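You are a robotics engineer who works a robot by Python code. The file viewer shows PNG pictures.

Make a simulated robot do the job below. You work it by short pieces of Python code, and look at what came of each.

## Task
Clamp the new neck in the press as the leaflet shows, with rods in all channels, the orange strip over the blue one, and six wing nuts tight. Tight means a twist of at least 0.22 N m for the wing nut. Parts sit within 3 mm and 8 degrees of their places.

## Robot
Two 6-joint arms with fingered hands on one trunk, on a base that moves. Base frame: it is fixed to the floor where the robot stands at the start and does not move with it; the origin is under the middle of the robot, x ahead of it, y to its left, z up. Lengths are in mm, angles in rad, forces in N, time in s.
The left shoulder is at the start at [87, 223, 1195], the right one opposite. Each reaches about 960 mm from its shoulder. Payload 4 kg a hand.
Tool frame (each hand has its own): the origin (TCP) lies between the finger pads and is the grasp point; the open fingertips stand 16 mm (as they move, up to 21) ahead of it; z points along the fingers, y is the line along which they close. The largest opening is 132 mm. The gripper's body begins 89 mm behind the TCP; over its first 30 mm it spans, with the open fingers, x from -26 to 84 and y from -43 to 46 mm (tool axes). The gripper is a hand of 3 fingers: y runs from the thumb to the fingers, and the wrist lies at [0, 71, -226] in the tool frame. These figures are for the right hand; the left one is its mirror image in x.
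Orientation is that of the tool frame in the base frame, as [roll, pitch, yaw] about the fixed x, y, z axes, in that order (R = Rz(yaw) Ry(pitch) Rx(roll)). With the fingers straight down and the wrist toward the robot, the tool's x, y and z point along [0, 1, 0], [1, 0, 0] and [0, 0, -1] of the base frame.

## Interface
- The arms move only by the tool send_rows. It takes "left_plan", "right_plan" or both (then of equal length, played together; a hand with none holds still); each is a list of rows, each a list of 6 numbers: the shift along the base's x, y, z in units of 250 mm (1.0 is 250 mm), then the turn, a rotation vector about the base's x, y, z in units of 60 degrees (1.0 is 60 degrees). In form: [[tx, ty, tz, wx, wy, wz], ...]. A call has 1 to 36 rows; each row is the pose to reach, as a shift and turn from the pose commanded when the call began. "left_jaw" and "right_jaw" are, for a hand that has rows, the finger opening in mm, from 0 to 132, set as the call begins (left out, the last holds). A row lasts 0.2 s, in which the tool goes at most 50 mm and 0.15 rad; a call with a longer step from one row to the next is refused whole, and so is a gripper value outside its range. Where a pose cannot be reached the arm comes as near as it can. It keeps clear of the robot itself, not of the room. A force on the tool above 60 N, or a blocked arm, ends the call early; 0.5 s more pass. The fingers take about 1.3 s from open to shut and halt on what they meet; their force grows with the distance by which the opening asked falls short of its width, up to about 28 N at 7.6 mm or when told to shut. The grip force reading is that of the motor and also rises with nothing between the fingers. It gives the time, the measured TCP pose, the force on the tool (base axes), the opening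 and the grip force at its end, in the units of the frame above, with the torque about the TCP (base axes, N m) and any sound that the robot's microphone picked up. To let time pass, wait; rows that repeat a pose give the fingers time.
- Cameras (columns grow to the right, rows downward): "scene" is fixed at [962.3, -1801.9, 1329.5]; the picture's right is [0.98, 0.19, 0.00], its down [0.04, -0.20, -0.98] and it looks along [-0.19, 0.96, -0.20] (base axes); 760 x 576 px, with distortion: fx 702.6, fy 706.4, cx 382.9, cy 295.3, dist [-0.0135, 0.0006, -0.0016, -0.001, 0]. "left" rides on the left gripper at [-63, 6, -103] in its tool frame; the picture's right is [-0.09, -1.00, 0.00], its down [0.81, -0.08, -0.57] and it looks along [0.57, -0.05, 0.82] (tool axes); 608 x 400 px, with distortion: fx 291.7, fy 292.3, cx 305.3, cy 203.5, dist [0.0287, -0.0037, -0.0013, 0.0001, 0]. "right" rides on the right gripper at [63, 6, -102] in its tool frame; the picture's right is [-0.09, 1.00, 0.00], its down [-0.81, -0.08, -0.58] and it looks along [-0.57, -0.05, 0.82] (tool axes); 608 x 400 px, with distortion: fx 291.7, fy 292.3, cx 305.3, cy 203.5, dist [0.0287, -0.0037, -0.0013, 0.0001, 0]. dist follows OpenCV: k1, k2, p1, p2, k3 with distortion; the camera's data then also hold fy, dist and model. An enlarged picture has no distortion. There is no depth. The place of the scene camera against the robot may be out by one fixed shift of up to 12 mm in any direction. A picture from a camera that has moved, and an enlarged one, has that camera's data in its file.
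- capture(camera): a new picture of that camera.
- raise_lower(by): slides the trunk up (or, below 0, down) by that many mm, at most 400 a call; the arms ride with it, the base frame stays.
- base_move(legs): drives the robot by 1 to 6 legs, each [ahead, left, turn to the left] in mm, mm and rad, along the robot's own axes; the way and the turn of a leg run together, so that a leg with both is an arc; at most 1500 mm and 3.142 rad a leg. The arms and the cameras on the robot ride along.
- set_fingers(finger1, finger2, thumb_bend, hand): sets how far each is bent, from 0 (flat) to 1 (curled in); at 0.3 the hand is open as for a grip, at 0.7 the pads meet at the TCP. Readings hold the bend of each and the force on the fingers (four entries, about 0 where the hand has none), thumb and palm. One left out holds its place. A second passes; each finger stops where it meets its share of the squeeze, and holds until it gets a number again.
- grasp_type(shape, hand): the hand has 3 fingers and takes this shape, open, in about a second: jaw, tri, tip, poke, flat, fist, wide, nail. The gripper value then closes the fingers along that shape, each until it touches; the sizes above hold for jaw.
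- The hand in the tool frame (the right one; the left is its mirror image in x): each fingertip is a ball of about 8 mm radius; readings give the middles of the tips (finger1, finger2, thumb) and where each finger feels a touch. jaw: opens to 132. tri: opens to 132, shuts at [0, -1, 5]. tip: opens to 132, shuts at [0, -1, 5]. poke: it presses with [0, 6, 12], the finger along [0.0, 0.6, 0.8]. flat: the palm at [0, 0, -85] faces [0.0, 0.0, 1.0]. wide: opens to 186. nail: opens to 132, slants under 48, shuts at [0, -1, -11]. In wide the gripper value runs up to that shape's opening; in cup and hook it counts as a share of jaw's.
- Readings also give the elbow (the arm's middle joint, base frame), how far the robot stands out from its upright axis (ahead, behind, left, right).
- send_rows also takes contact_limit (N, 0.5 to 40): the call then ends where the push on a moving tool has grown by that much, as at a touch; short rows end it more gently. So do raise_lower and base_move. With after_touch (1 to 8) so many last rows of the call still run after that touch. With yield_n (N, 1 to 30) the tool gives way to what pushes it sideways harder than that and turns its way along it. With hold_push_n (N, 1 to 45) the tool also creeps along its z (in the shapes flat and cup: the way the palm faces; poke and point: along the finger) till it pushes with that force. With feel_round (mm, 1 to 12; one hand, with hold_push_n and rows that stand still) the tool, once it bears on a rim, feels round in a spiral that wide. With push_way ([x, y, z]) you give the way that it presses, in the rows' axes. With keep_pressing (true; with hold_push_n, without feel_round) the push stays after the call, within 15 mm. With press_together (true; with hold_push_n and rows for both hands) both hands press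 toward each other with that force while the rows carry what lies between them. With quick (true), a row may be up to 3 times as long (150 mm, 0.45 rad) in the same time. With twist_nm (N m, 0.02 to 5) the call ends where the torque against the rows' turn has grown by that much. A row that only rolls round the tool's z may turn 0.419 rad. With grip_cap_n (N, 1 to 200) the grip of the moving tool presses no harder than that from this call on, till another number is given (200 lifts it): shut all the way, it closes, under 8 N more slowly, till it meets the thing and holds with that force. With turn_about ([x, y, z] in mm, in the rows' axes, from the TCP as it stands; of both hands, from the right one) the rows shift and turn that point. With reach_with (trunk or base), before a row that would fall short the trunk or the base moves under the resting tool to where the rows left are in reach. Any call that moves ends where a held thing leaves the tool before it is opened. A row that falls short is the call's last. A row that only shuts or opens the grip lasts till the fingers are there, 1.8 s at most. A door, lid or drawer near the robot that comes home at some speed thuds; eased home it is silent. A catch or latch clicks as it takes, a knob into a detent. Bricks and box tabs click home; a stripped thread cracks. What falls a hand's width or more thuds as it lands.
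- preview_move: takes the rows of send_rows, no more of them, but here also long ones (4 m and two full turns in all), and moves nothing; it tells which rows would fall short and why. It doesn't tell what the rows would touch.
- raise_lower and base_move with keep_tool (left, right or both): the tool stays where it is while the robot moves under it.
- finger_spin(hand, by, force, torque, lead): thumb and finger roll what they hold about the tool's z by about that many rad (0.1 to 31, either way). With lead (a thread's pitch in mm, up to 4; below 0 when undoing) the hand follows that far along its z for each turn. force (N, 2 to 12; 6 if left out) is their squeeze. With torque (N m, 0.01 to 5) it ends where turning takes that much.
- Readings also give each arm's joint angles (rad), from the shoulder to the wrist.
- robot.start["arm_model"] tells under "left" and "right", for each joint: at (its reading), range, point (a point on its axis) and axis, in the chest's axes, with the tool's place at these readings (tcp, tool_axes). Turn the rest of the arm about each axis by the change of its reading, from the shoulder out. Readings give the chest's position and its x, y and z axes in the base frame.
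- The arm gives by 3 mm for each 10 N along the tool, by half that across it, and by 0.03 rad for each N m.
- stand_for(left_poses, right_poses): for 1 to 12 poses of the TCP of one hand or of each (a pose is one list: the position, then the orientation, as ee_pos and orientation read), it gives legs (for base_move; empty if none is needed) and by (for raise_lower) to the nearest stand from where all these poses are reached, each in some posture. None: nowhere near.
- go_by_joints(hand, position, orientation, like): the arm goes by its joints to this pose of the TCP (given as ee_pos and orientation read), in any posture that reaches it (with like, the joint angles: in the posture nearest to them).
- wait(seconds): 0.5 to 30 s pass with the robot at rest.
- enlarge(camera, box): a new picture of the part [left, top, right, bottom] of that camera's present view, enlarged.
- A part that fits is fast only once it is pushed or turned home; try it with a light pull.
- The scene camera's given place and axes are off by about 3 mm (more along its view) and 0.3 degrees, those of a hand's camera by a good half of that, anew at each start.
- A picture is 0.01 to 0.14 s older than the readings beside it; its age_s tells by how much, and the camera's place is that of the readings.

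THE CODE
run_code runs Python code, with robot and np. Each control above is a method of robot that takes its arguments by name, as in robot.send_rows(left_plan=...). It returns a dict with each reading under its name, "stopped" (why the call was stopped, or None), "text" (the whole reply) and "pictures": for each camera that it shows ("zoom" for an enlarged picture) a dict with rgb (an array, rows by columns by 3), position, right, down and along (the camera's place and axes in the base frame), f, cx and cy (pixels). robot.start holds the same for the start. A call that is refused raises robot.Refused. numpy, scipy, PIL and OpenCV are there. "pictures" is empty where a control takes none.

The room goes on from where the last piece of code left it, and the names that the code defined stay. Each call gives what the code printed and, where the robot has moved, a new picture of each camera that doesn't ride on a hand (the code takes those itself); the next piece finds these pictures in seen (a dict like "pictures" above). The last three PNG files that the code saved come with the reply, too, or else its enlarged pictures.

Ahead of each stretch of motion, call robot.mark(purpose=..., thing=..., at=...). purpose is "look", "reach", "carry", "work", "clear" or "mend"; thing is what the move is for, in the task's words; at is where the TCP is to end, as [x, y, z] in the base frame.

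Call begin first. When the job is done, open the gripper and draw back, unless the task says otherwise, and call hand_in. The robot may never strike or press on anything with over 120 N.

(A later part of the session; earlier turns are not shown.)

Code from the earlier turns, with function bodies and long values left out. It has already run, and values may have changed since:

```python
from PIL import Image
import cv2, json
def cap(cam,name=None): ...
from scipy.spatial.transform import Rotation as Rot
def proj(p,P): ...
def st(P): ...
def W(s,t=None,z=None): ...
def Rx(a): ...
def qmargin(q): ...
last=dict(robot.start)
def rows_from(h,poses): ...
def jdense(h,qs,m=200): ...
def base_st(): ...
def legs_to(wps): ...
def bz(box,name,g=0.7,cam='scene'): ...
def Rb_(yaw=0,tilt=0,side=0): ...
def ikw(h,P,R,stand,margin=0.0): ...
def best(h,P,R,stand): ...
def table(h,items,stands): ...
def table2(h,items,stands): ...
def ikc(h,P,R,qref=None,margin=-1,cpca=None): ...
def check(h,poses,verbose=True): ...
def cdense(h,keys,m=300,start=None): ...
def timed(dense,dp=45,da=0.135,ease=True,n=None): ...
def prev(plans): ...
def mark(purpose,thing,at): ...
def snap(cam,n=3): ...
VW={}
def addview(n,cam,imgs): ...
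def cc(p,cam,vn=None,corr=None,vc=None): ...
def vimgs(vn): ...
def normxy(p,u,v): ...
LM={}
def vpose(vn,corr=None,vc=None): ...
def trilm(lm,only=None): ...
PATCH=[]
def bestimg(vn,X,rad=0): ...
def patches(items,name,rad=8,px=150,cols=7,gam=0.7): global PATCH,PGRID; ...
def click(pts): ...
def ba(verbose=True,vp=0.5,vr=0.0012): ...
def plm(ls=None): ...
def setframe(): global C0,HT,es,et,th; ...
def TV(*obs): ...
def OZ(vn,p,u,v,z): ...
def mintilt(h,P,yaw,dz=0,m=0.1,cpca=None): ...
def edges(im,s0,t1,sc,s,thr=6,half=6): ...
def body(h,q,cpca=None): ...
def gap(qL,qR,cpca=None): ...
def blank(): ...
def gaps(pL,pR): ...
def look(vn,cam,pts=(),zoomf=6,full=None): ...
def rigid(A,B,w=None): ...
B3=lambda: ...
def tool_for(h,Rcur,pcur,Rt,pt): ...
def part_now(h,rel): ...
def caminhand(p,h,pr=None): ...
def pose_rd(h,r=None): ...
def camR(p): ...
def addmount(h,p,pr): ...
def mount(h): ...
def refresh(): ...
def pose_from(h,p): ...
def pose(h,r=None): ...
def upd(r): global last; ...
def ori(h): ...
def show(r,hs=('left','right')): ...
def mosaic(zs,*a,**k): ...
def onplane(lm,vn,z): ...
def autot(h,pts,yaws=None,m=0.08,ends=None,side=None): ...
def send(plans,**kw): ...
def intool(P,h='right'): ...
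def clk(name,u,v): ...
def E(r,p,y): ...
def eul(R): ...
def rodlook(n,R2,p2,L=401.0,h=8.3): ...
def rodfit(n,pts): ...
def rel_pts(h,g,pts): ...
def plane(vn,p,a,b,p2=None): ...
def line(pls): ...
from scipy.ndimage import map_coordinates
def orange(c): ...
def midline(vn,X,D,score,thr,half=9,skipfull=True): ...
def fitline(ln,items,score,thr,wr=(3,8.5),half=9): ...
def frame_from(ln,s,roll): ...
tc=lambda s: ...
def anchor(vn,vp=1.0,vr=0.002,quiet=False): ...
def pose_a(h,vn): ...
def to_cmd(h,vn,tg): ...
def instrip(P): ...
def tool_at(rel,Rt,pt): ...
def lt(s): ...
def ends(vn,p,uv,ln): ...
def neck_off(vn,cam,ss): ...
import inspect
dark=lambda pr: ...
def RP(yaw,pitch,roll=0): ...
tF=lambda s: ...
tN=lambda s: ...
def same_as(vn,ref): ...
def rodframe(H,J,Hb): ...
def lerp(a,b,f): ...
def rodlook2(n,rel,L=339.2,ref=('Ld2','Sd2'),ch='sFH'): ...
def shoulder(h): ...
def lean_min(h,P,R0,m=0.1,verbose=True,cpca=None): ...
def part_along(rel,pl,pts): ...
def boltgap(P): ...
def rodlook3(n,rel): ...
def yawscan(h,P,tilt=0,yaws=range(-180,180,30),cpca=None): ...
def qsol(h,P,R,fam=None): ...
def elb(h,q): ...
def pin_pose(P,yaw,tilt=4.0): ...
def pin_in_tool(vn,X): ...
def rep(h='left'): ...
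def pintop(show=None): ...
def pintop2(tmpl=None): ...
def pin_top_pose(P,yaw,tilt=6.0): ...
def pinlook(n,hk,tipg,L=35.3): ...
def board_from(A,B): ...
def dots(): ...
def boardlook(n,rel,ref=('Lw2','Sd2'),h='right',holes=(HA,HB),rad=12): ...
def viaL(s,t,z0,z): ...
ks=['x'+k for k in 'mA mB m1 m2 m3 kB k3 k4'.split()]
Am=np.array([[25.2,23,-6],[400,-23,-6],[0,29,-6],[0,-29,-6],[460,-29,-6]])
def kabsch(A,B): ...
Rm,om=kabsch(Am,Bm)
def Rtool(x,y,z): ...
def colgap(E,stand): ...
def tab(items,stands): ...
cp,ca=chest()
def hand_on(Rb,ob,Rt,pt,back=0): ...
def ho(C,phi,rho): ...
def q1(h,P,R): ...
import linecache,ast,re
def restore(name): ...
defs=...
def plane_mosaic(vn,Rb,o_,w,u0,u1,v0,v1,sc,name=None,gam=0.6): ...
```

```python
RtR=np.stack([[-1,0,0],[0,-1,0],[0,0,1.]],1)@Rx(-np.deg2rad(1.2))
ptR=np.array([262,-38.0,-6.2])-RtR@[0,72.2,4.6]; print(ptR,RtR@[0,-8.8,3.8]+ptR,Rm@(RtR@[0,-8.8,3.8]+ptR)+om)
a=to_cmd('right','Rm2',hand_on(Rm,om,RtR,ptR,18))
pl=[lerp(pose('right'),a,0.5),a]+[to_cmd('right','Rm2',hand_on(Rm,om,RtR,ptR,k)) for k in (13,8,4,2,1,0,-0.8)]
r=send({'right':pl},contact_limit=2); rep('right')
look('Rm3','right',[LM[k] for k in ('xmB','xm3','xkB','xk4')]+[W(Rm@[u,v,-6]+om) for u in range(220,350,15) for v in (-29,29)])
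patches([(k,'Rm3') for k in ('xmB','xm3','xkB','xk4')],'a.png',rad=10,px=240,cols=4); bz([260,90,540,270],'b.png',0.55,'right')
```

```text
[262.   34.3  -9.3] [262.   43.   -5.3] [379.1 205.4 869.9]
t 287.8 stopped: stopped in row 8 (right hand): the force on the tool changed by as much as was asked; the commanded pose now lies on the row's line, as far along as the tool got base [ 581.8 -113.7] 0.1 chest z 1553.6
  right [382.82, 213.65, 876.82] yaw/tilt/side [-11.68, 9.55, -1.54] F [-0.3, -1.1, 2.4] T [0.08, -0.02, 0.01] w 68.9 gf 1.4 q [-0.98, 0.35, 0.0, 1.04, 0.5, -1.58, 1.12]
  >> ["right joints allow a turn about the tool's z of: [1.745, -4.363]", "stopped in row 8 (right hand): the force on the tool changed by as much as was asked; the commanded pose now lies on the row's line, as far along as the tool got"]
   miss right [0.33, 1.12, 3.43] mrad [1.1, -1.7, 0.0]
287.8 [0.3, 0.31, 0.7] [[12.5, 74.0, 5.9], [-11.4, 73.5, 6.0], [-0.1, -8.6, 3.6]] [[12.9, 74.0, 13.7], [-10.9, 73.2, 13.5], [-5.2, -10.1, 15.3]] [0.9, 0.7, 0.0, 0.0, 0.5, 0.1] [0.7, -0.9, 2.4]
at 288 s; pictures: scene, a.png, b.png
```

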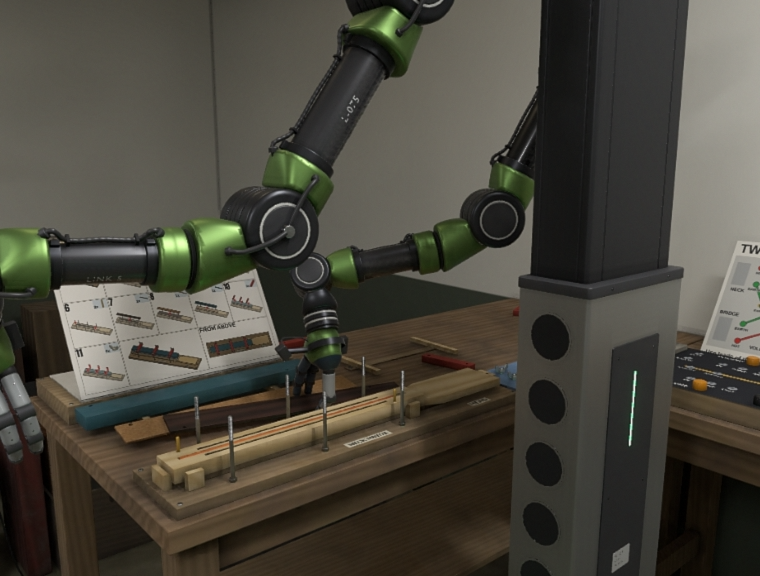

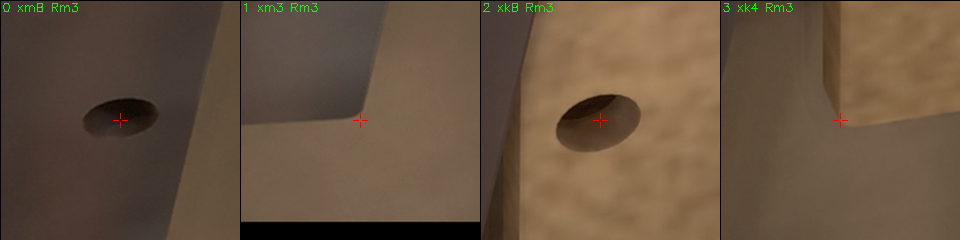

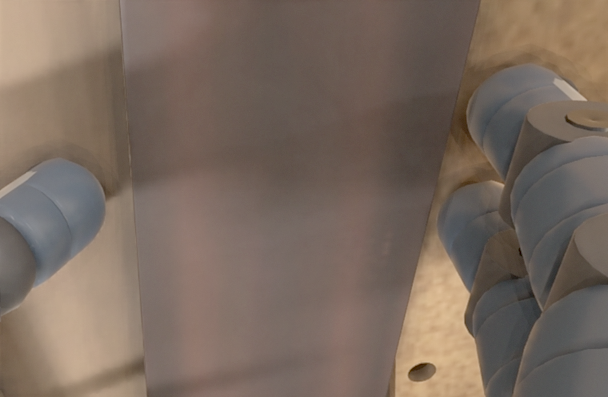

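```python
click([(120,118),(364,117),(598,123),(840,128)]); anchor('Rm3')
Pa,Ra=pose_a('right','Rm3'); print(st(Pa))
for tp in ([12,73.5,5.2],[-12,73.5,5.2],[0,-8.8,3.8],[0,-10,15.3],[12,73.7,13.5]):
    X=st(Pa+Ra@np.array(tp)); print(X.round(1),(Rm.T@(X-om)).round(1))
im=plane_mosaic('Rm3',Rm,om,-6,220,340,-45,45,0.1,'a.png')
```

```text
Rm3 4 pts [-0.08, -0.61, -0.97] [-0.5, -1.4, 0.7] res [0.6, 1.2, -1.0, 0.7, 0.3, 0.5, -0.1, -3.8]
[381.8 213.6 877.3]
[384.8 287.9 884.6] [250.8 -40.1  -7.8]
[408.3 283.1 884. ] [274.8 -40.2  -7.9]
[380.  205.8 872.1] [262.8  42.2  -7.5]
[379.9 206.5 860.6] [262.8  43.1   4.1]
[384.9 289.5 876.5] [250.8 -40.5   0.5]
at 288 s; pictures: a.png
```

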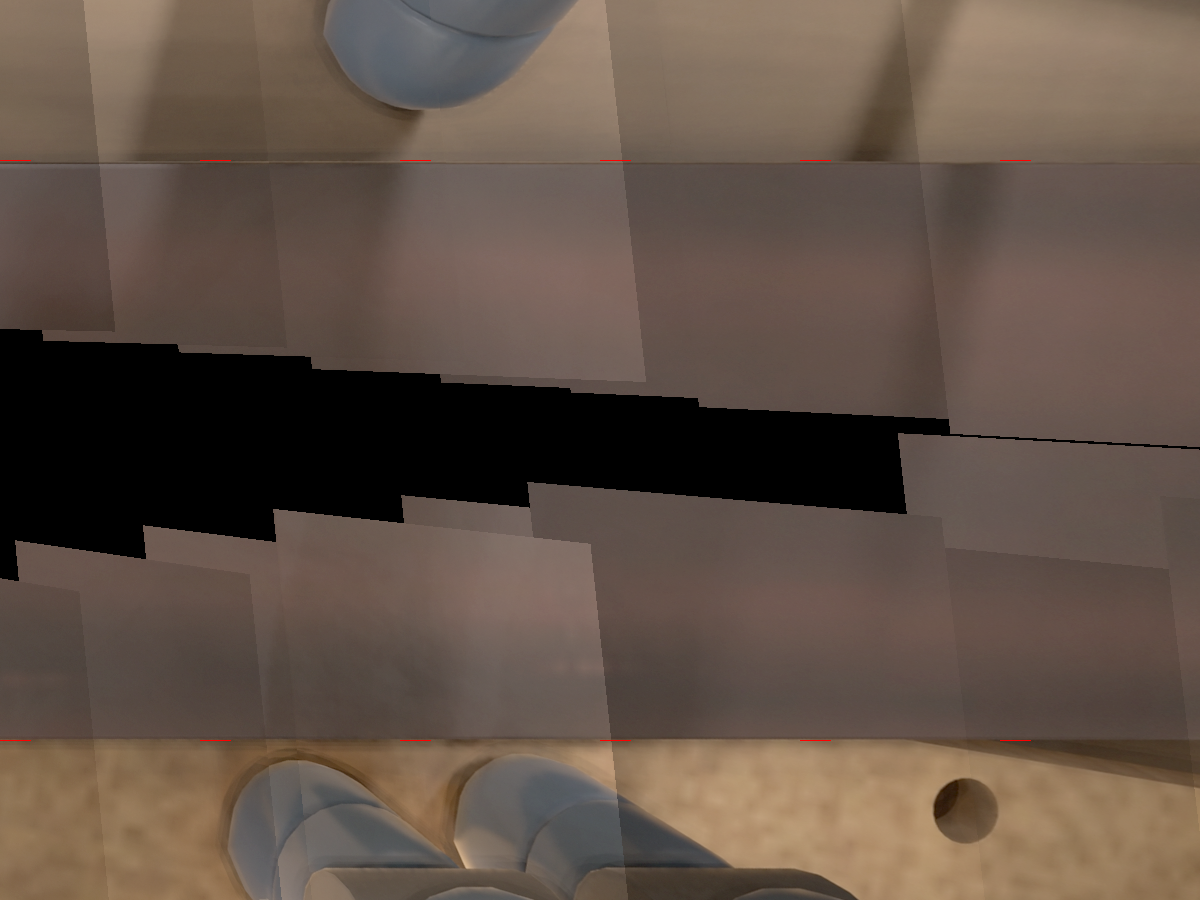

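```python
upd(robot.set_fingers(hand='right',finger1=0.32,finger2=0.32,thumb_bend=0.725)); rep('right')
p,R=pose('right')
r=send({'right':[(p,R)]*5},hold_push_n=7); rep('right')
look('Rm4','right',[LM[k] for k in ('xmB','xm3','xkB','xk4')]+[W(Rm@[u,v,-6]+om) for u in range(220,350,15) for v in (-29,29)])
patches([(k,'Rm4') for k in ('xmB','xm3','xkB','xk4')],'a.png',rad=10,px=240,cols=4); bz([260,90,540,270],'b.png',0.55,'right')
```

```text
289.3 [0.32, 0.32, 0.72] [[13.0, 70.5, 4.4], [-12.0, 70.9, 4.6], [0.1, -5.8, 3.9]] [[11.8, 69.8, 11.2], None, None] [0.8, 0.1, 0.0, 0.0, 0.1, 0.1] [0.4, -0.3, 1.2]
t 290.9 stopped: None base [ 581.8 -113.7] 0.1 chest z 1554.3
  right [381.72, 213.41, 873.86] yaw/tilt/side [-11.63, 10.19, -1.74] F [0.7, -2.4, 4.0] T [0.43, -0.01, -0.03] w 63.7 gf 2.7 q [-0.98, 0.35, 0.0, 1.03, 0.49, -1.56, 1.12]
  >> ["right joints allow a turn about the tool's z of: [1.745, -4.363]"]
   miss right [-1.31, 0.0, -2.84] mrad [11.9, 0.8, 2.0]
290.9 [0.32, 0.32, 0.72] [[13.0, 70.5, 4.4], [-12.0, 70.9, 4.6], [0.1, -6.9, 3.0]] [[13.7, 75.6, 12.2], [-11.0, 66.2, 8.6], None] [5.1, 0.5, 0.0, 0.0, 0.1, 0.1] [2.3, -0.9, 4.0]
at 291 s; pictures: scene, a.png, b.png
```

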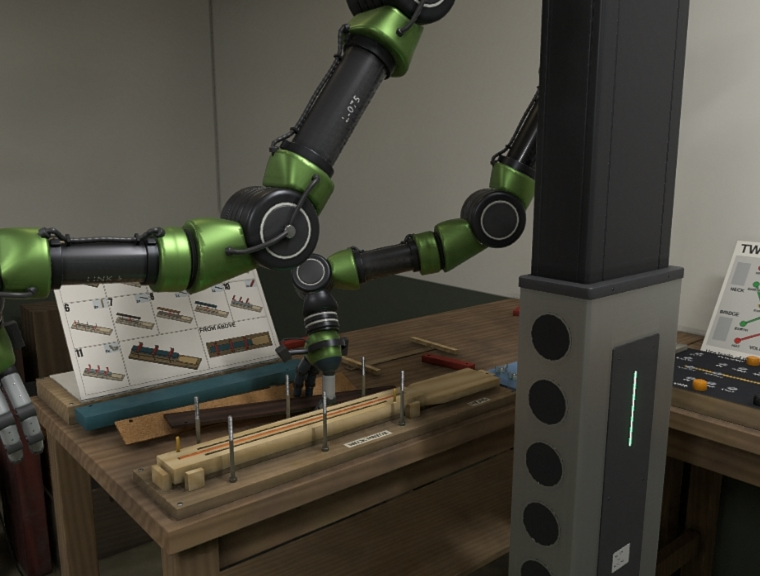

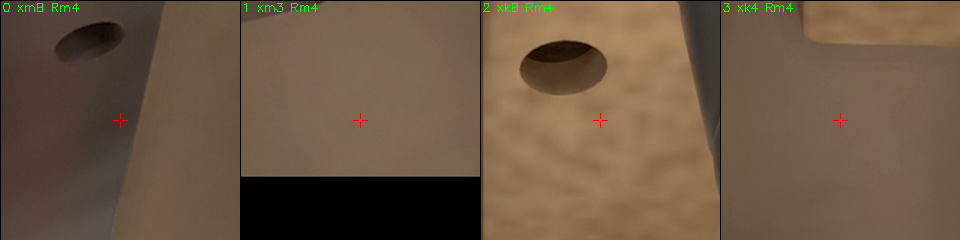

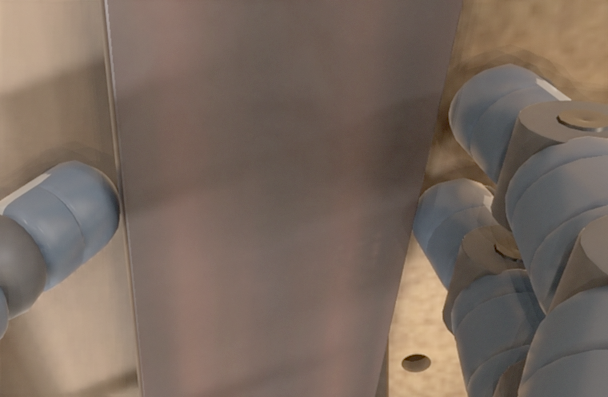

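```python
bz([95,360,425,470],'a.png',0.7,'scene')
p=cap('left'); u,v=proj(p,W(385,260,875)); bz([int(u-45),int(v-35),int(u+45),int(v+25)],'b.png',0.55,'left')
```

```text
at 291 s; pictures: a.png, b.png
```

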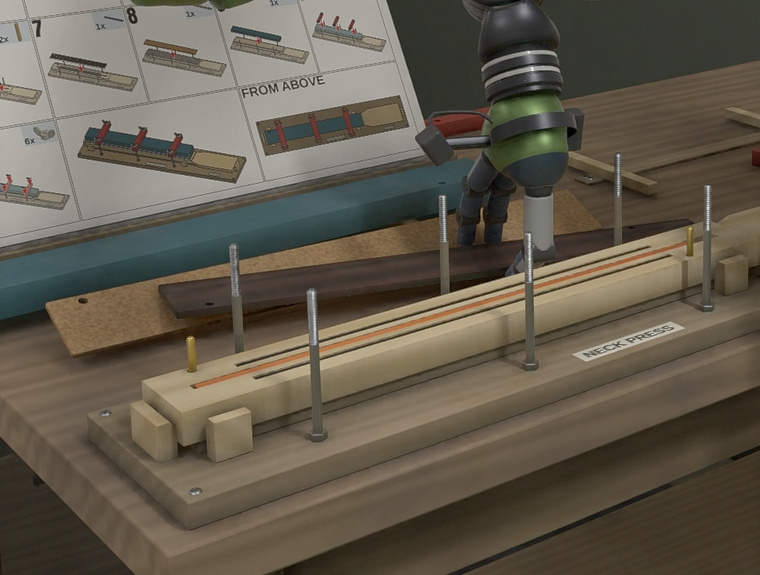

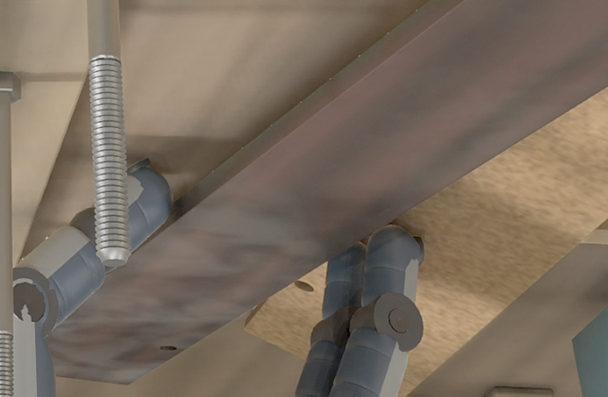

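```python
for k in ks: LM['y'+k[1:]]=LM[k].copy()
ky=['y'+k for k in ('mA','mB','m1','m2','m3')]
look('Lm4','left',[LM[k] for k in ky]); look('Sm4','scene',[LM[k] for k in ky]); same_as('Lm4','Lw2'); same_as('Sm4','Sd2')
patches([(k,v) for v in ('Lm4','Sm4') for k in ky]+[('ymB','Rm4'),('ym3','Rm4')],'a.png',rad=18,px=250,cols=5); print([(i,x[0],x[1]) for i,x in enumerate(PATCH)])
```

```text
[(0, 'ymA', 'Lm4'), (1, 'ymB', 'Lm4'), (2, 'ym1', 'Lm4'), (3, 'ym2', 'Lm4'), (4, 'ym3', 'Lm4'), (5, 'ymA', 'Sm4'), (6, 'ymB', 'Sm4'), (7, 'ym1', 'Sm4'), (8, 'ym2', 'Sm4'), (9, 'ym3', 'Sm4'), (10, 'ymB', 'Rm4'), (11, 'ym3', 'Rm4')]
at 291 s; pictures: a.png
```

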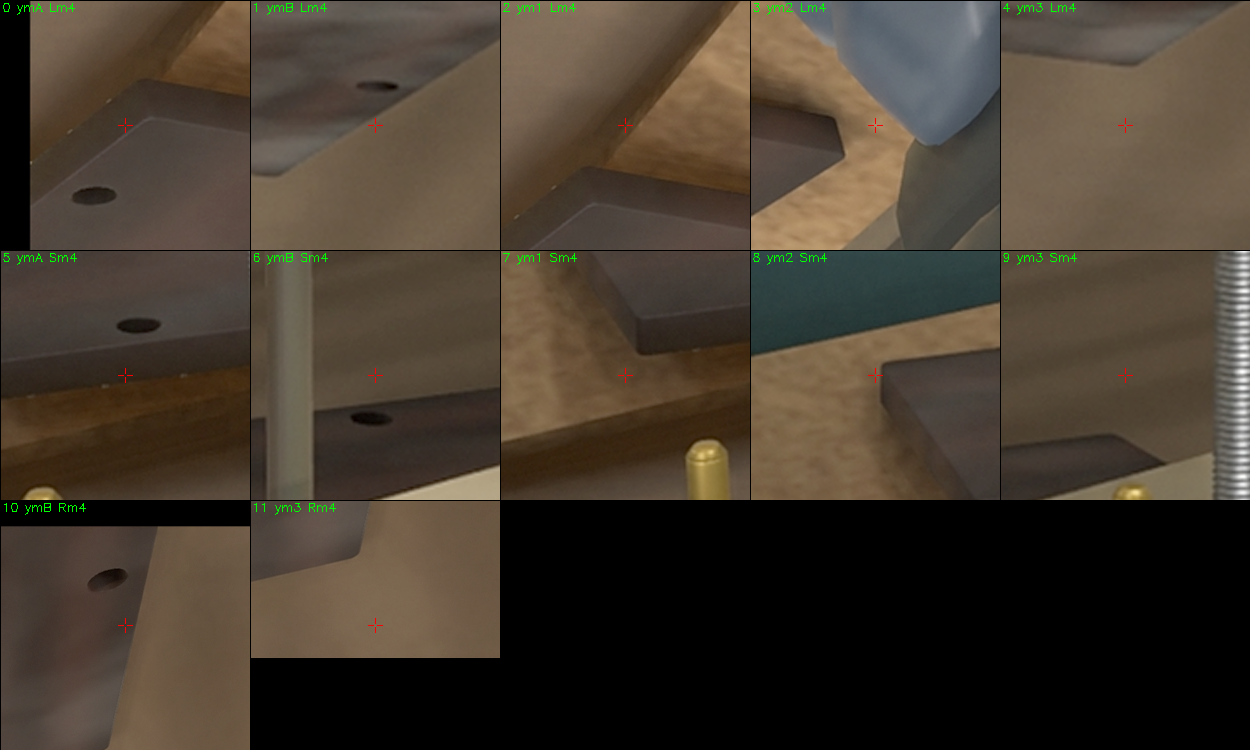

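```python
click([(94,196),(377,86),(594,202),(846,156),(1138,66),(138,325),(371,418),(638,319),(880,364),(1114,433)])
for k in ky: LM[k]=trilm(k); print(k,st(LM[k]).round(1))
Rm2_,om2=kabsch(Am,np.array([st(LM[k]) for k in ky])); print(np.rad2deg(Rot.from_matrix(Rm2_@Rx(np.pi)).as_euler('ZYX')),om2)
click([(107,579),(359,556)]); anchor('Rm4'); Pa,Ra=pose_a('right','Rm4'); print(st(Pa))
for tp in ([12,70.7,4.6],[-12,70.7,4.6],[0,-6.2,3.5],[-11,66.2,8.6]):
    X=st(Pa+Ra@np.array(tp)); print(X.round(1),(Rm2_.T@(X-om2)).round(1))
for u in (0,100,200,262,330,460): print(u,[(Rm2_@[u,v,w]+om2).round(1).tolist() for v in (29,-29) for w in (-6,0)])
```

```text
ymA [150.7 265.  891.1]
ymB [526.6 242.  870.4]
ym1 [125.3 263.8 892.1]
ym2 [135.4 319.2 893.4]
ym3 [587.  238.1 866.6]
res [0.5 0.7 0.8 1.  0.5]
[-10.4   3.3   1.2] [129.7 291.9 886.9]
Rm4 2 pts [0.34, 1.12, 0.26] [1.0, 0.2, -0.5] res [-0.2, 1.3, 0.3, -1.2]
[382.8 213.4 874.2]
[385.  284.7 882.6] [252.2 -39.1  -9.5]
[408.5 280.1 881.9] [276.2 -38.7 -10.2]
[381.5 208.1 869.7] [263.3  37.2   1.2]
[406.7 276.6 877.2] [275.3 -34.9  -5.5]
0 [[124.8, 263.2, 892.3], [124.5, 263.4, 886.3], [135.3, 320.2, 893.5], [135.0, 320.4, 887.5]]
100 [[223.0, 245.2, 886.5], [222.7, 245.4, 880.5], [233.5, 302.2, 887.7], [233.2, 302.4, 881.7]]
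200 [[321.2, 227.3, 880.7], [320.9, 227.4, 874.7], [331.7, 284.3, 881.9], [331.4, 284.5, 875.9]]
262 [[382.1, 216.1, 877.1], [381.8, 216.3, 871.1], [392.6, 273.1, 878.3], [392.3, 273.3, 872.3]]
330 [[448.9, 203.9, 873.2], [448.6, 204.1, 867.2], [459.4, 260.9, 874.4], [459.1, 261.1, 868.4]]
460 [[576.6, 180.6, 865.7], [576.2, 180.7, 859.7], [587.1, 237.6, 866.8], [586.7, 237.8, 860.9]]
at 291 s; pictures: none, as the robot has not moved
```

```python
upd(robot.set_fingers(hand='right',finger1=0.31,finger2=0.31,thumb_bend=0.70))
p,R=pose('right')
r=send({'right':[(p+[0,0,k],R) for k in (1.5,3,4.5)]}); rep('right')
def boardfit_look(n):
    global kz
    kz=[n+k for k in ('mA','mB','m1','m2','m3')]
    for k,a in zip(kz,Am): LM[k]=W((Rm@a+om+Rm2_@a+om2)/2)
    for c,cam in (('L','left'),('S','scene'),('R','right')): look(c+n,cam,[LM[k] for k in kz])
    same_as('L'+n,'Lw2'); same_as('S'+n,'Sd2')
    patches([(k,c+n) for c in 'LS' for k in kz]+[(kz[1],'R'+n),(kz[4],'R'+n)],'a.png',rad=18,px=250,cols=5)
boardfit_look('z1'); bz([95,360,425,470],'b.png',0.7,'scene')
```

```text
t 294.3 stopped: None base [ 581.8 -113.7] 0.1 chest z 1554.1
  right [382.02, 214.7, 877.27] yaw/tilt/side [-11.68, 9.49, -1.6] F [-0.2, -0.4, -0.2] T [-0.01, 0.01, -0.02] w 60.1 gf 0.2 q [-0.98, 0.35, 0.0, 1.03, 0.5, -1.58, 1.12]
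  >> ["right joints allow a turn about the tool's z of: [1.745, -4.363]"]
   miss right [1.42, 2.58, -1.52] mrad [-3.4, -1.4, -1.7]
294.3 [0.31, 0.31, 0.7] [[12.2, 72.5, 5.5], [-12.3, 72.4, 5.9], [0.0, -2.4, 5.0]] [None, [-12.2, 67.0, 9.3], [1.1, 6.1, 7.2]] [0.2, 0.6, 0.1, 0.0, 0.8, 0.0] [0.2, -0.4, -0.2]
at 295 s; pictures: scene, a.png, b.png
```

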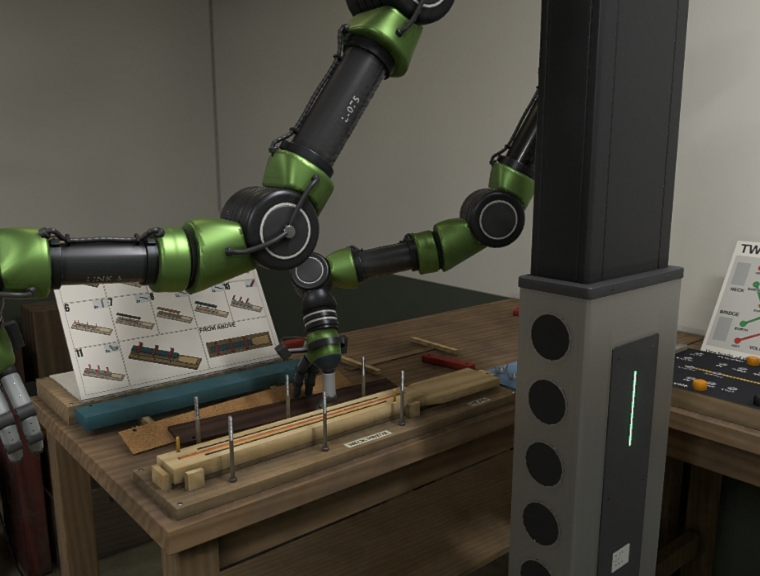

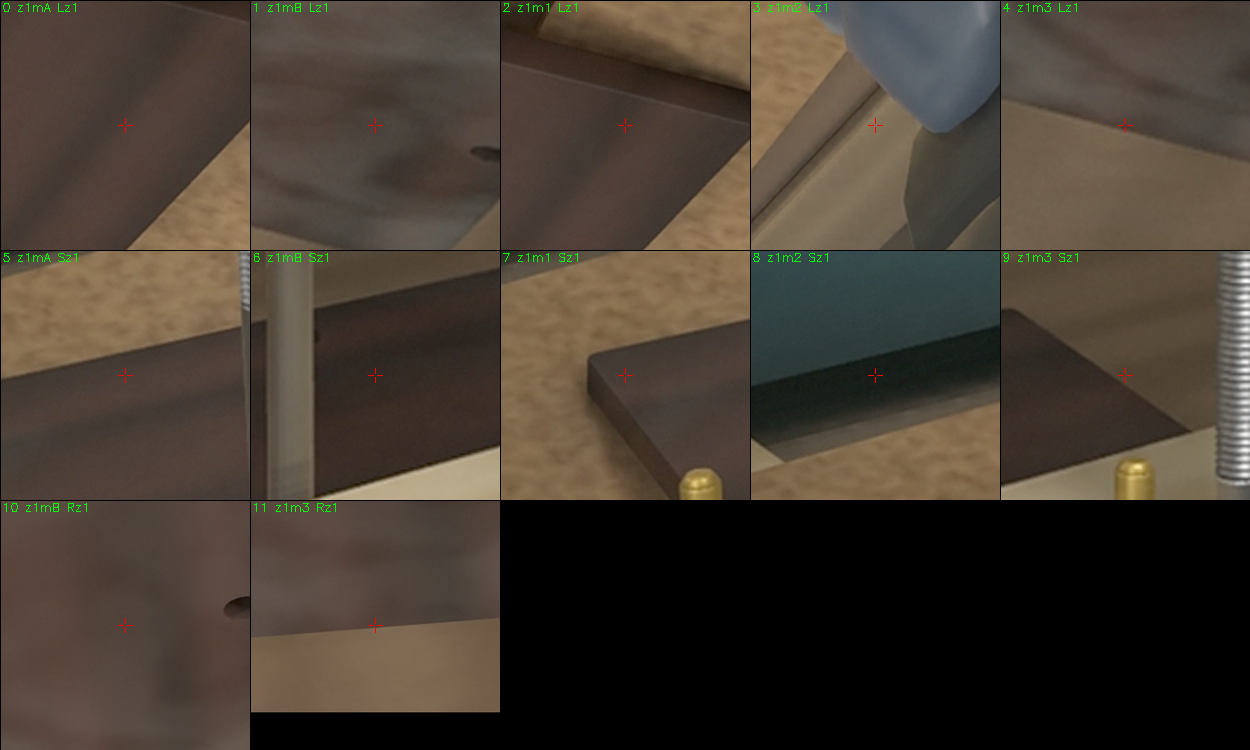

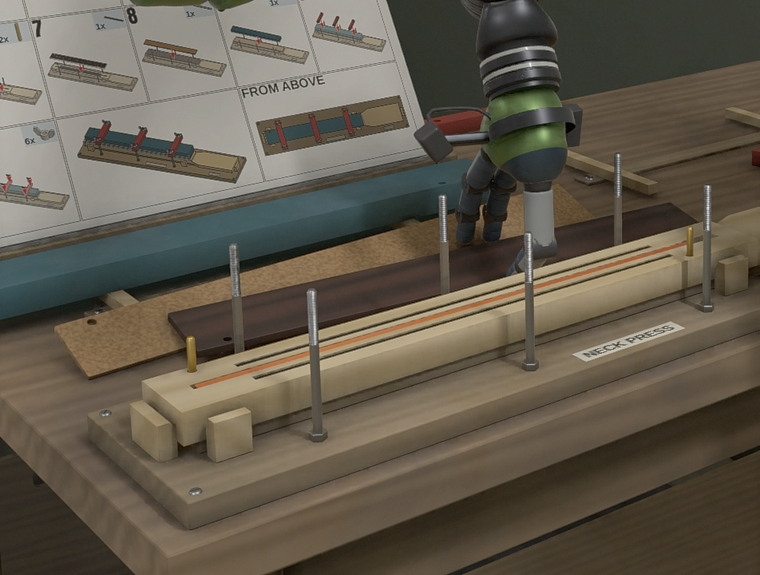

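```python
print(last['text'][:50]); 
for vn,cam in (('Rz1','right'),('Lz1','left'),('Sz1','scene')):
    look(vn,cam,[W(s,t,872) for s in range(20,680,60) for t in range(170,400,50)],zoomf=4)
mosaic(vimgs('Lz1'),0,700,130,420,875,0.6,'a.png'); cap('right','b.png')
p=cap('left'); u,v=proj(p,W(385,260,875)); bz([int(u-45),int(v-35),int(u+45),int(v+25)],'c.png',0.55,'left')
```

```text
clock: 294.3
left_ee_pos: [378.4, -1113.5, 998.2]
at 295 s; pictures: a.png, b.png, c.png
```

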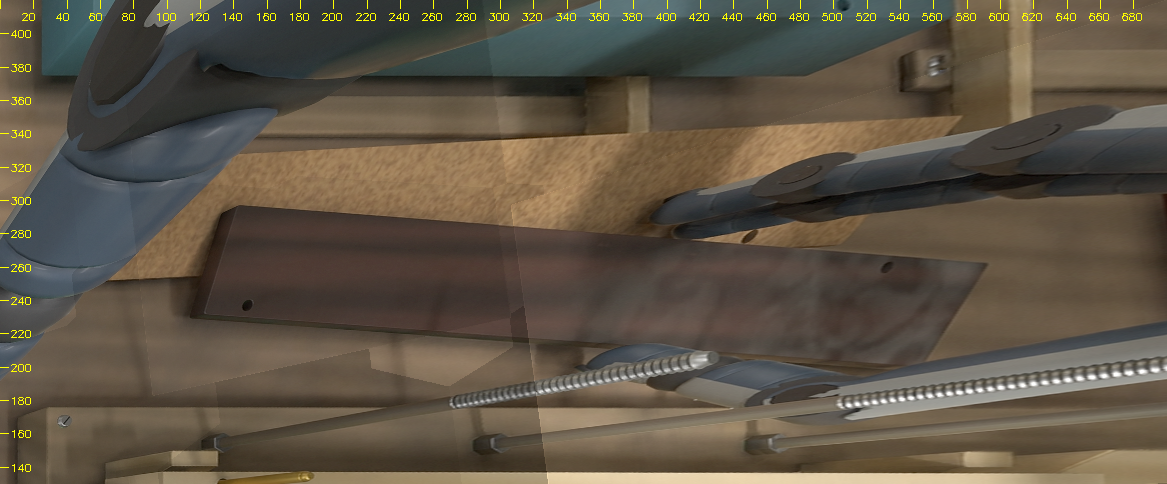

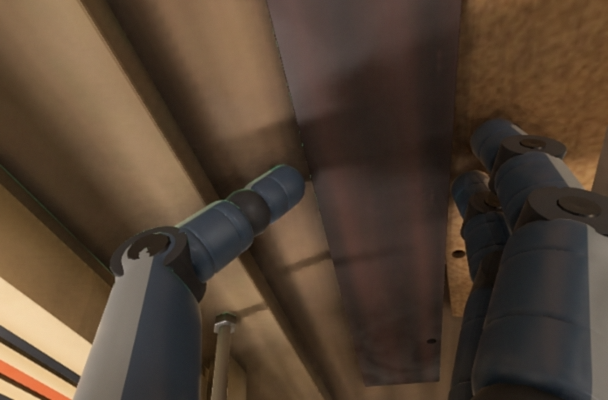

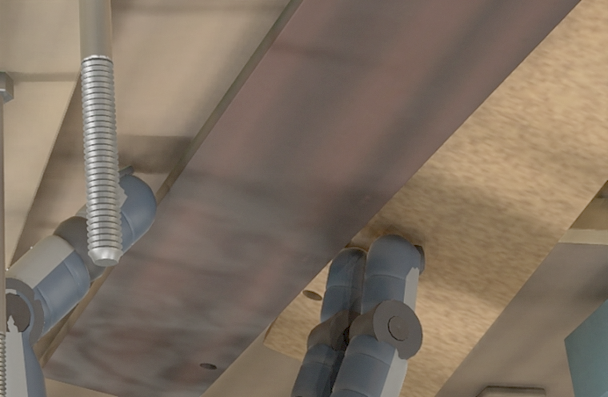

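```python
def viaL(s,t,z0,z,vn='Lz1'):
    o=st(vpose(vn)[0]); X=np.array([s,t,z0]); return W(o+(X-o)*(z-o[2])/(z0-o[2]))
for k,(s,t,z) in dict(mA=(148,237,868),mB=(533,260,876),m1=(122,232,867),m2=(143,297,880),m3=(593,262,877),kB=(450,278,871),k3=(577,351,888),k4=(505,274,868)).items(): LM['w'+k]=viaL(s,t,875,z)
kw_=['w'+k for k in 'mA mB m1 m2 m3 kB k3 k4'.split()]
for vn,cam in (('Rz1','right'),('Lz1','left'),('Sz1','scene')): look(vn,cam,[LM[k] for k in kw_])
patches([(k,v) for v in ('Lz1','Sz1') for k in kw_]+[(k,'Rz1') for k in ('wmB','wm3','wkB','wk4')],'a.png',rad=20,px=220,cols=4); print([(i,x[0],x[1]) for i,x in enumerate(PATCH)])
```

```text
[(0, 'wmA', 'Lz1'), (1, 'wmB', 'Lz1'), (2, 'wm1', 'Lz1'), (3, 'wm2', 'Lz1'), (4, 'wm3', 'Lz1'), (5, 'wkB', 'Lz1'), (6, 'wk3', 'Lz1'), (7, 'wk4', 'Lz1'), (8, 'wmA', 'Sz1'), (9, 'wmB', 'Sz1'), (10, 'wm1', 'Sz1'), (11, 'wm2', 'Sz1'), (12, 'wm3', 'Sz1'), (13, 'wkB', 'Sz1'), (14, 'wk3', 'Sz1'), (15, 'wk4', 'Sz1'), (16, 'wmB', 'Rz1'), (17, 'wm3', 'Rz1'), (18, 'wkB', 'Rz1'), (19, 'wk4', 'Rz1')]
at 295 s; pictures: a.png
```

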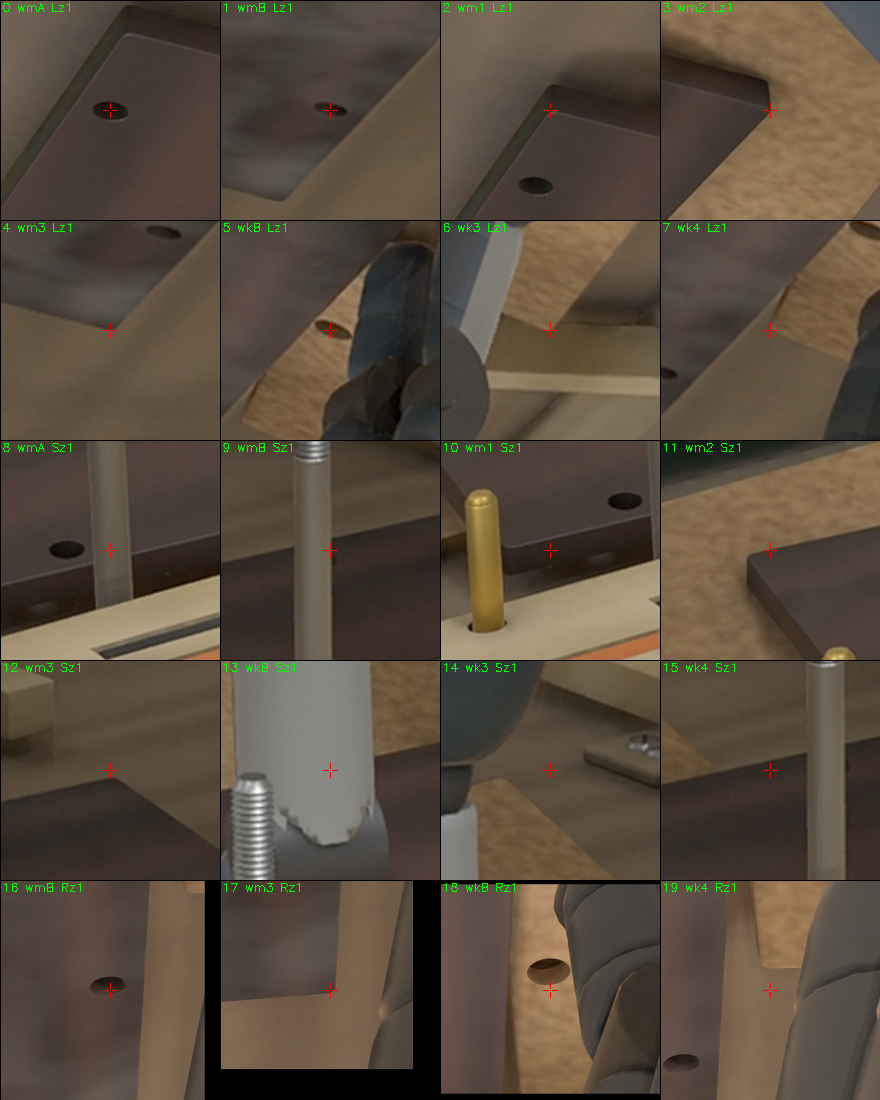

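```python
click([(110,111),(330,109),(551,109),(771,110),(113,330),(333,330),(757,325),(66,549),(505,546),(747,557),(116,777),(107,985),(336,993)])
for k in ('wmA','wm1','wm2','wm3'): LM[k]=trilm(k,only=['Lz1','Sz1'])
LM['wmB']=trilm('wmB'); anchor('Rz1'); LM['wmB']=trilm('wmB')
click([(548,971),(762,967)])
for k in ('wkB','wk4'): LM[k]=trilm(k)
for k in kw_: print(k,st(LM[k]).round(1))
Rm3_,om3=kabsch(Am,np.array([st(LM['w'+k]) for k in ('mA','mB','m1','m2','m3')])); print(np.rad2deg(Rot.from_matrix(Rm3_@Rx(np.pi)).as_euler('ZYX')),om3)
Pa,Ra=pose_a('right','Rz1'); print(st(Pa))
for tp in ([12,72.4,4.6],[-12,72.4,4.6],[0,-8.8,3.8]):
    X=st(Pa+Ra@np.array(tp)); print(X.round(1),(Rm3_.T@(X-om3)).round(1))
for u in (0,100,200,262,330,400,460): print(u,[(Rm3_@[u,v,w]+om3).round(1).tolist() for v in (29,-29) for w in (-6,0)])
```

```text
Rz1 1 pts [-0.41, -0.55, 0.52] [0.8, -0.6, 0.0] res [-0.1, -0.1]
wmA [150.2 237.8 873. ]
wmB [520.  257.  878.5]
wm1 [125.  233.5 872.3]
wm2 [129.2 289.5 881.9]
wm3 [587.5 261.3 875.7]
wkB [452.1 278.7 874.2]
wk3 [527.9 335.1 888. ]
wk4 [508.6 273.5 873.4]
res [1.3 6.3 1.6 2.  2.1]
[-3.7  0.6  9.6] [125.4 262.6 871.3]
[381.7 214.4 876.4]
[384.4 287.5 884.1] [256.7 -43.7  -8.4]
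[407.9 282.8 883.5] [280.5 -40.5  -8.5]
[379.9 206.6 871.2] [257.6  38.4  -9.2]
0 [[123.5, 233.1, 872.3], [123.5, 234.1, 866.4], [127.3, 290.1, 882.1], [127.3, 291.1, 876.1]]
100 [[223.2, 226.6, 871.3], [223.2, 227.6, 865.4], [227.1, 283.6, 881.0], [227.1, 284.6, 875.1]]
200 [[323.0, 220.1, 870.2], [323.0, 221.1, 864.3], [326.8, 277.1, 879.9], [326.8, 278.1, 874.0]]
262 [[384.9, 216.1, 869.6], [384.9, 217.1, 863.7], [388.7, 273.1, 879.3], [388.7, 274.1, 873.4]]
330 [[452.7, 211.6, 868.8], [452.7, 212.6, 862.9], [456.6, 268.7, 878.6], [456.6, 269.7, 872.6]]
400 [[522.6, 207.1, 868.1], [522.6, 208.1, 862.2], [526.4, 264.1, 877.8], [526.4, 265.2, 871.9]]
460 [[582.5, 203.2, 867.5], [582.5, 204.2, 861.5], [586.3, 260.2, 877.2], [586.3, 261.3, 871.3]]
at 295 s; pictures: none, as the robot has not moved
```

```python
LM['uB']=W(425,381,898.5); LM['uA']=W(50,427,898.5); LM['u4']=W(483,375,898.5); LM['u3']=W(483,433,898.5)
for z in (1554,1588):
    for P,y in (((473,404,904),0),((511,404,908),0),((473,404,925),0),((473,404,904),-15),((511,394,908),-15),((420,330,925),-4),((355,245,880),-4)):
        q=ikc('right',W(*P),Rb_(y,3),cpca=(cp+[0,0,z-cp[2]],ca)); print(z,P,y,None if q is None else (round(qmargin(q),2),q.round(2).tolist()))
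for vn,cam in (('Lz1','left'),('Sz1','scene')): look(vn,cam,[LM[k] for k in ('uB','uA','u4','u3')])
patches([(k,v) for k in ('uB','u4','u3','uA') for v in ('Lz1','S','Rm1','Rf2')],'a.png',rad=16,px=220,cols=4); print([(i,x[0],x[1]) for i,x in enumerate(PATCH)])
```

```text
1554 (473, 404, 904) 0 None
1554 (511, 404, 908) 0 (np.float64(0.2), [-0.53, 0.67, 0.0, 0.58, 0.32, -1.81, 0.52])
1554 (473, 404, 925) 0 (np.float64(0.24), [-0.59, 0.76, 0.0, 0.46, 0.35, -1.76, 0.56])
1554 (473, 404, 904) -15 (np.float64(0.31), [-0.57, 0.78, 0.0, 0.35, 0.46, -1.59, 0.73])
1554 (511, 394, 908) -15 (np.float64(0.22), [-0.52, 0.57, 0.0, 0.76, 0.45, -1.79, 0.77])
1554 (420, 330, 925) -4 (np.float64(0.19), [-0.73, 0.58, 0.0, 0.78, 0.46, -1.82, 0.81])
1554 (355, 245, 880) -4 (np.float64(0.44), [-0.92, 0.64, 0.0, 0.54, 0.53, -1.57, 0.88])
1588 (473, 404, 904) 0 None
1588 (511, 404, 908) 0 None
1588 (473, 404, 925) 0 None
1588 (473, 404, 904) -15 None
1588 (511, 394, 908) -15 (np.float64(0.39), [-0.52, 0.67, 0.0, 0.46, 0.44, -1.62, 0.69])
1588 (420, 330, 925) -4 (np.float64(0.34), [-0.73, 0.66, 0.0, 0.53, 0.45, -1.66, 0.73])
1588 (355, 245, 880) -4 None
[(0, 'uB', 'Lz1'), (1, 'uB', 'S'), (2, 'uB', 'Rm1'), (3, 'uB', 'Rf2'), (4, 'u4', 'Lz1'), (5, 'u4', 'S'), (6, 'u4', 'Rm1'), (7, 'u4', 'Rf2'), (8, 'u3', 'Lz1'), (9, 'u3', 'S'), (10, 'u3', 'Rm1'), (11, 'uA', 'Lz1'), (12, 'uA', 'S')]
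at 295 s; pictures: a.png
```

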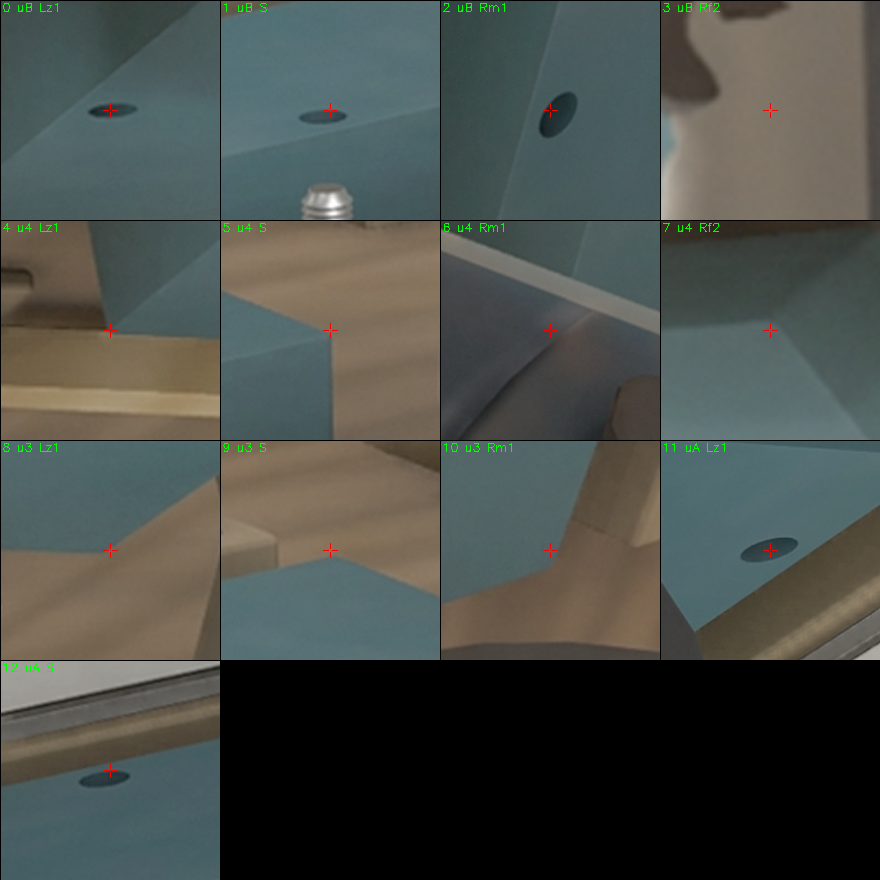

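```python
click([(112,110),(323,117),(558,115),(108,332),(331,335),(111,553),(336,556),(769,550),(104,778)])
for k in ('uB','uA','u4','u3'): LM[k]=trilm(k,only=['Lz1','S']); print(k,st(LM[k]).round(1))
for P,y in (((473,398,900),-5),((511,395,908),-5),((473,398,920),-5),((420,330,920),-4),((355,245,875),-4)):
    for z in (1554,1539):
        q=ikc('right',W(*P),Rb_(y,1.3),cpca=(cp+[0,0,z-cp[2]],ca)); print(z,P,y,None if q is None else (round(qmargin(q),2),q.round(2).tolist()))
RtN=np.stack([[-1,0,0],[0,-1,0],[0,0,1.]],1)@Rx(-np.deg2rad(1.2)); ptN=np.array([230,-1.2,-6+4.0])
hv=hand_on(Rm3_,om3,RtN,ptN,38); print(st(hv[0]))
p,R=pose('right'); pl=timed(cdense('right',[(p+[0,0,22],R),hv]),dp=25); check('right',pl); print([st(p).round(0).tolist() for p,R in pl]); prev({'right':pl})
```

```text
uB [423.5 380.5 898.4]
uA [ 48.8 425.5 898.6]
u4 [482.8 374.5 898.4]
u3 [484.4 433.6 897.9]
1554 (473, 398, 900) -5 None
1539 (473, 398, 900) -5 (np.float64(0.28), [-0.58, 0.81, 0.0, 0.32, 0.4, -1.68, 0.59])
1554 (511, 395, 908) -5 (np.float64(0.19), [-0.53, 0.64, 0.0, 0.62, 0.38, -1.82, 0.6])
1539 (511, 395, 908) -5 (np.float64(0.12), [-0.53, 0.61, 0.0, 0.73, 0.39, -1.89, 0.63])
1554 (473, 398, 920) -5 (np.float64(0.27), [-0.58, 0.77, 0.0, 0.42, 0.4, -1.73, 0.62])
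1539 (473, 398, 920) -5 (np.float64(0.18), [-0.58, 0.71, 0.0, 0.58, 0.41, -1.83, 0.66])
1554 (420, 330, 920) -4 (np.float64(0.21), [-0.72, 0.62, 0.0, 0.7, 0.48, -1.8, 0.79])
1539 (420, 330, 920) -4 (np.float64(0.15), [-0.72, 0.59, 0.0, 0.79, 0.48, -1.86, 0.82])
1554 (355, 245, 875) -4 (np.float64(0.35), [-0.91, 0.71, 0.0, 0.38, 0.55, -1.52, 0.83])
1539 (355, 245, 875) -4 (np.float64(0.39), [-0.91, 0.63, 0.0, 0.58, 0.55, -1.62, 0.89])
[354.9 241.4 908.3]
  right: 5 rows, min margin 0.34 at 2, max dq 0.08, elbow z>= 1214, end q [-0.98, 0.47, 0.0, 0.94, 0.44, -1.66, 1.02]
[[382.0, 215.0, 888.0], [379.0, 217.0, 903.0], [367.0, 229.0, 907.0], [359.0, 238.0, 908.0], [355.0, 241.0, 908.0]]
every row is in reach
at 295 s; pictures: scene
```

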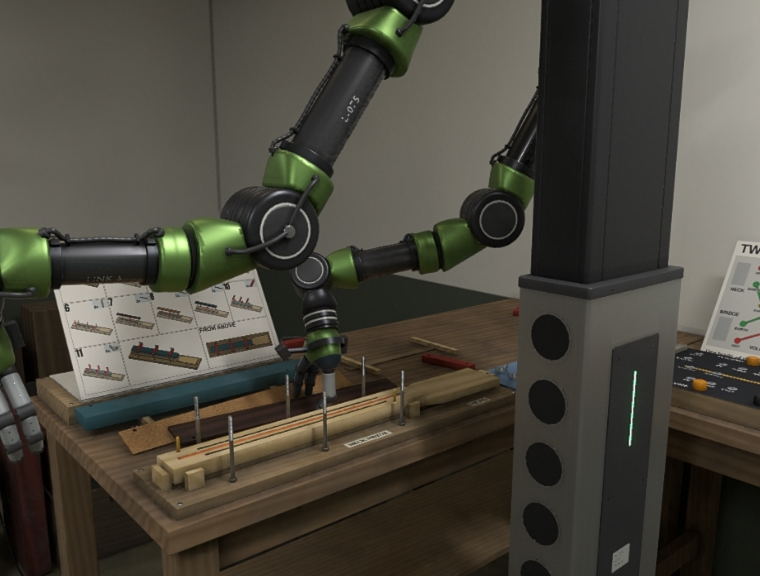

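```python
mark('mend','fretboard',hand_on(Rm3_,om3,RtN,ptN)[0])
hv=hand_on(Rm3_,om3,RtN,ptN,25); hv=(hv[0]+[0,0,30],hv[1])
p,R=pose('right'); pl=timed(cdense('right',[(p+[0,0,24],R),hv]),dp=28)
r=send({'right':pl})
upd(robot.grasp_type(shape='nail',hand='right'))
r=send({'right':[(hv[0]-[0,0,k],hv[1]) for k in (2,4,5)]},right_jaw=51)
upd(robot.raise_lower(by=-25)); show(last); rep('right')
look('Lw3','left',[LM[k] for k in ('sHN','sHF','B1N','B1F','B2N','B2F','B3N','uB')])
look('Rz2','right',[LM[k] for k in ('wmB','wm3','wkB','wk4','uB')]+[W(Rm3_@[u,v,-6]+om3) for u in range(190,300,18) for v in (-29,29)])
patches([(k,'Lw3') for k in ('sHN','sHF','B1N','B1F','B2N','B2F','B3N','uB')]+[(k,'Rz2') for k in ('wmB','wm3','wkB','wk4')],'a.png',rad=8,px=180,cols=6); cap('right','b.png')
```

```text
t 296.5 stopped: None base [ 581.7 -113.6] 0.1 chest z 1552.9
  right [355.5, 242.48, 926.06] yaw/tilt/side [-3.78, 10.83, -0.53] F [0.5, 0.3, -0.2] T [-0.01, -0.01, -0.01] w 67.4 gf 0.0 q [-0.97, 0.46, 0.0, 1.01, 0.44, -1.72, 1.04]
  >> ["right joints allow a turn about the tool's z of: [1.745, -4.189]"]
   miss right [0.6, -1.32, 0.49] mrad [-0.2, -1.5, 0.7]
t 299.6 stopped: None base [ 581.7 -113.6] 0.1 chest z 1552.9
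  right [354.35, 244.17, 920.91] yaw/tilt/side [-3.75, 10.8, -0.56] F [0.1, 0.7, -0.2] T [0.02, 0.01, 0.0] w 51.4 gf 0.0 q [-0.97, 0.46, 0.0, 0.99, 0.44, -1.7, 1.03]
  >> ["right joints allow a turn about the tool's z of: [1.745, -4.189]"]
   miss right [-0.55, 0.37, 0.34] mrad [-0.6, -1.0, 1.3]
t 300.5 stopped: None base [ 581.7 -113.6] 0.1 chest z 1530.0
  left [-138.05, 98.79, 973.6] yaw/tilt/side [179.9, 0.02, -12.14] F [0.2, -0.3, -0.2] T [0.01, 0.03, 0.04] w 59.1 gf 0.0 q [1.46, 0.48, 0.0, 1.16, 0.72, -1.7, 1.83]
  right [355.29, 244.29, 895.22] yaw/tilt/side [-3.82, 10.85, -0.56] F [0.0, -0.2, 0.6] T [0.0, 0.0, 0.02] w 50.9 gf 0.1 q [-0.97, 0.46, 0.0, 0.99, 0.44, -1.7, 1.03]
300.5 [0.58, 0.58, 0.48] [[12.1, 33.1, -8.7], [-11.9, 33.0, -8.8], [-0.4, -33.8, -10.0]] None [0.0, 0.1, 0.0, 0.1, 0.1, 0.1] [0.2, -0.1, 0.6]
at 301 s; pictures: scene, a.png, b.png
```

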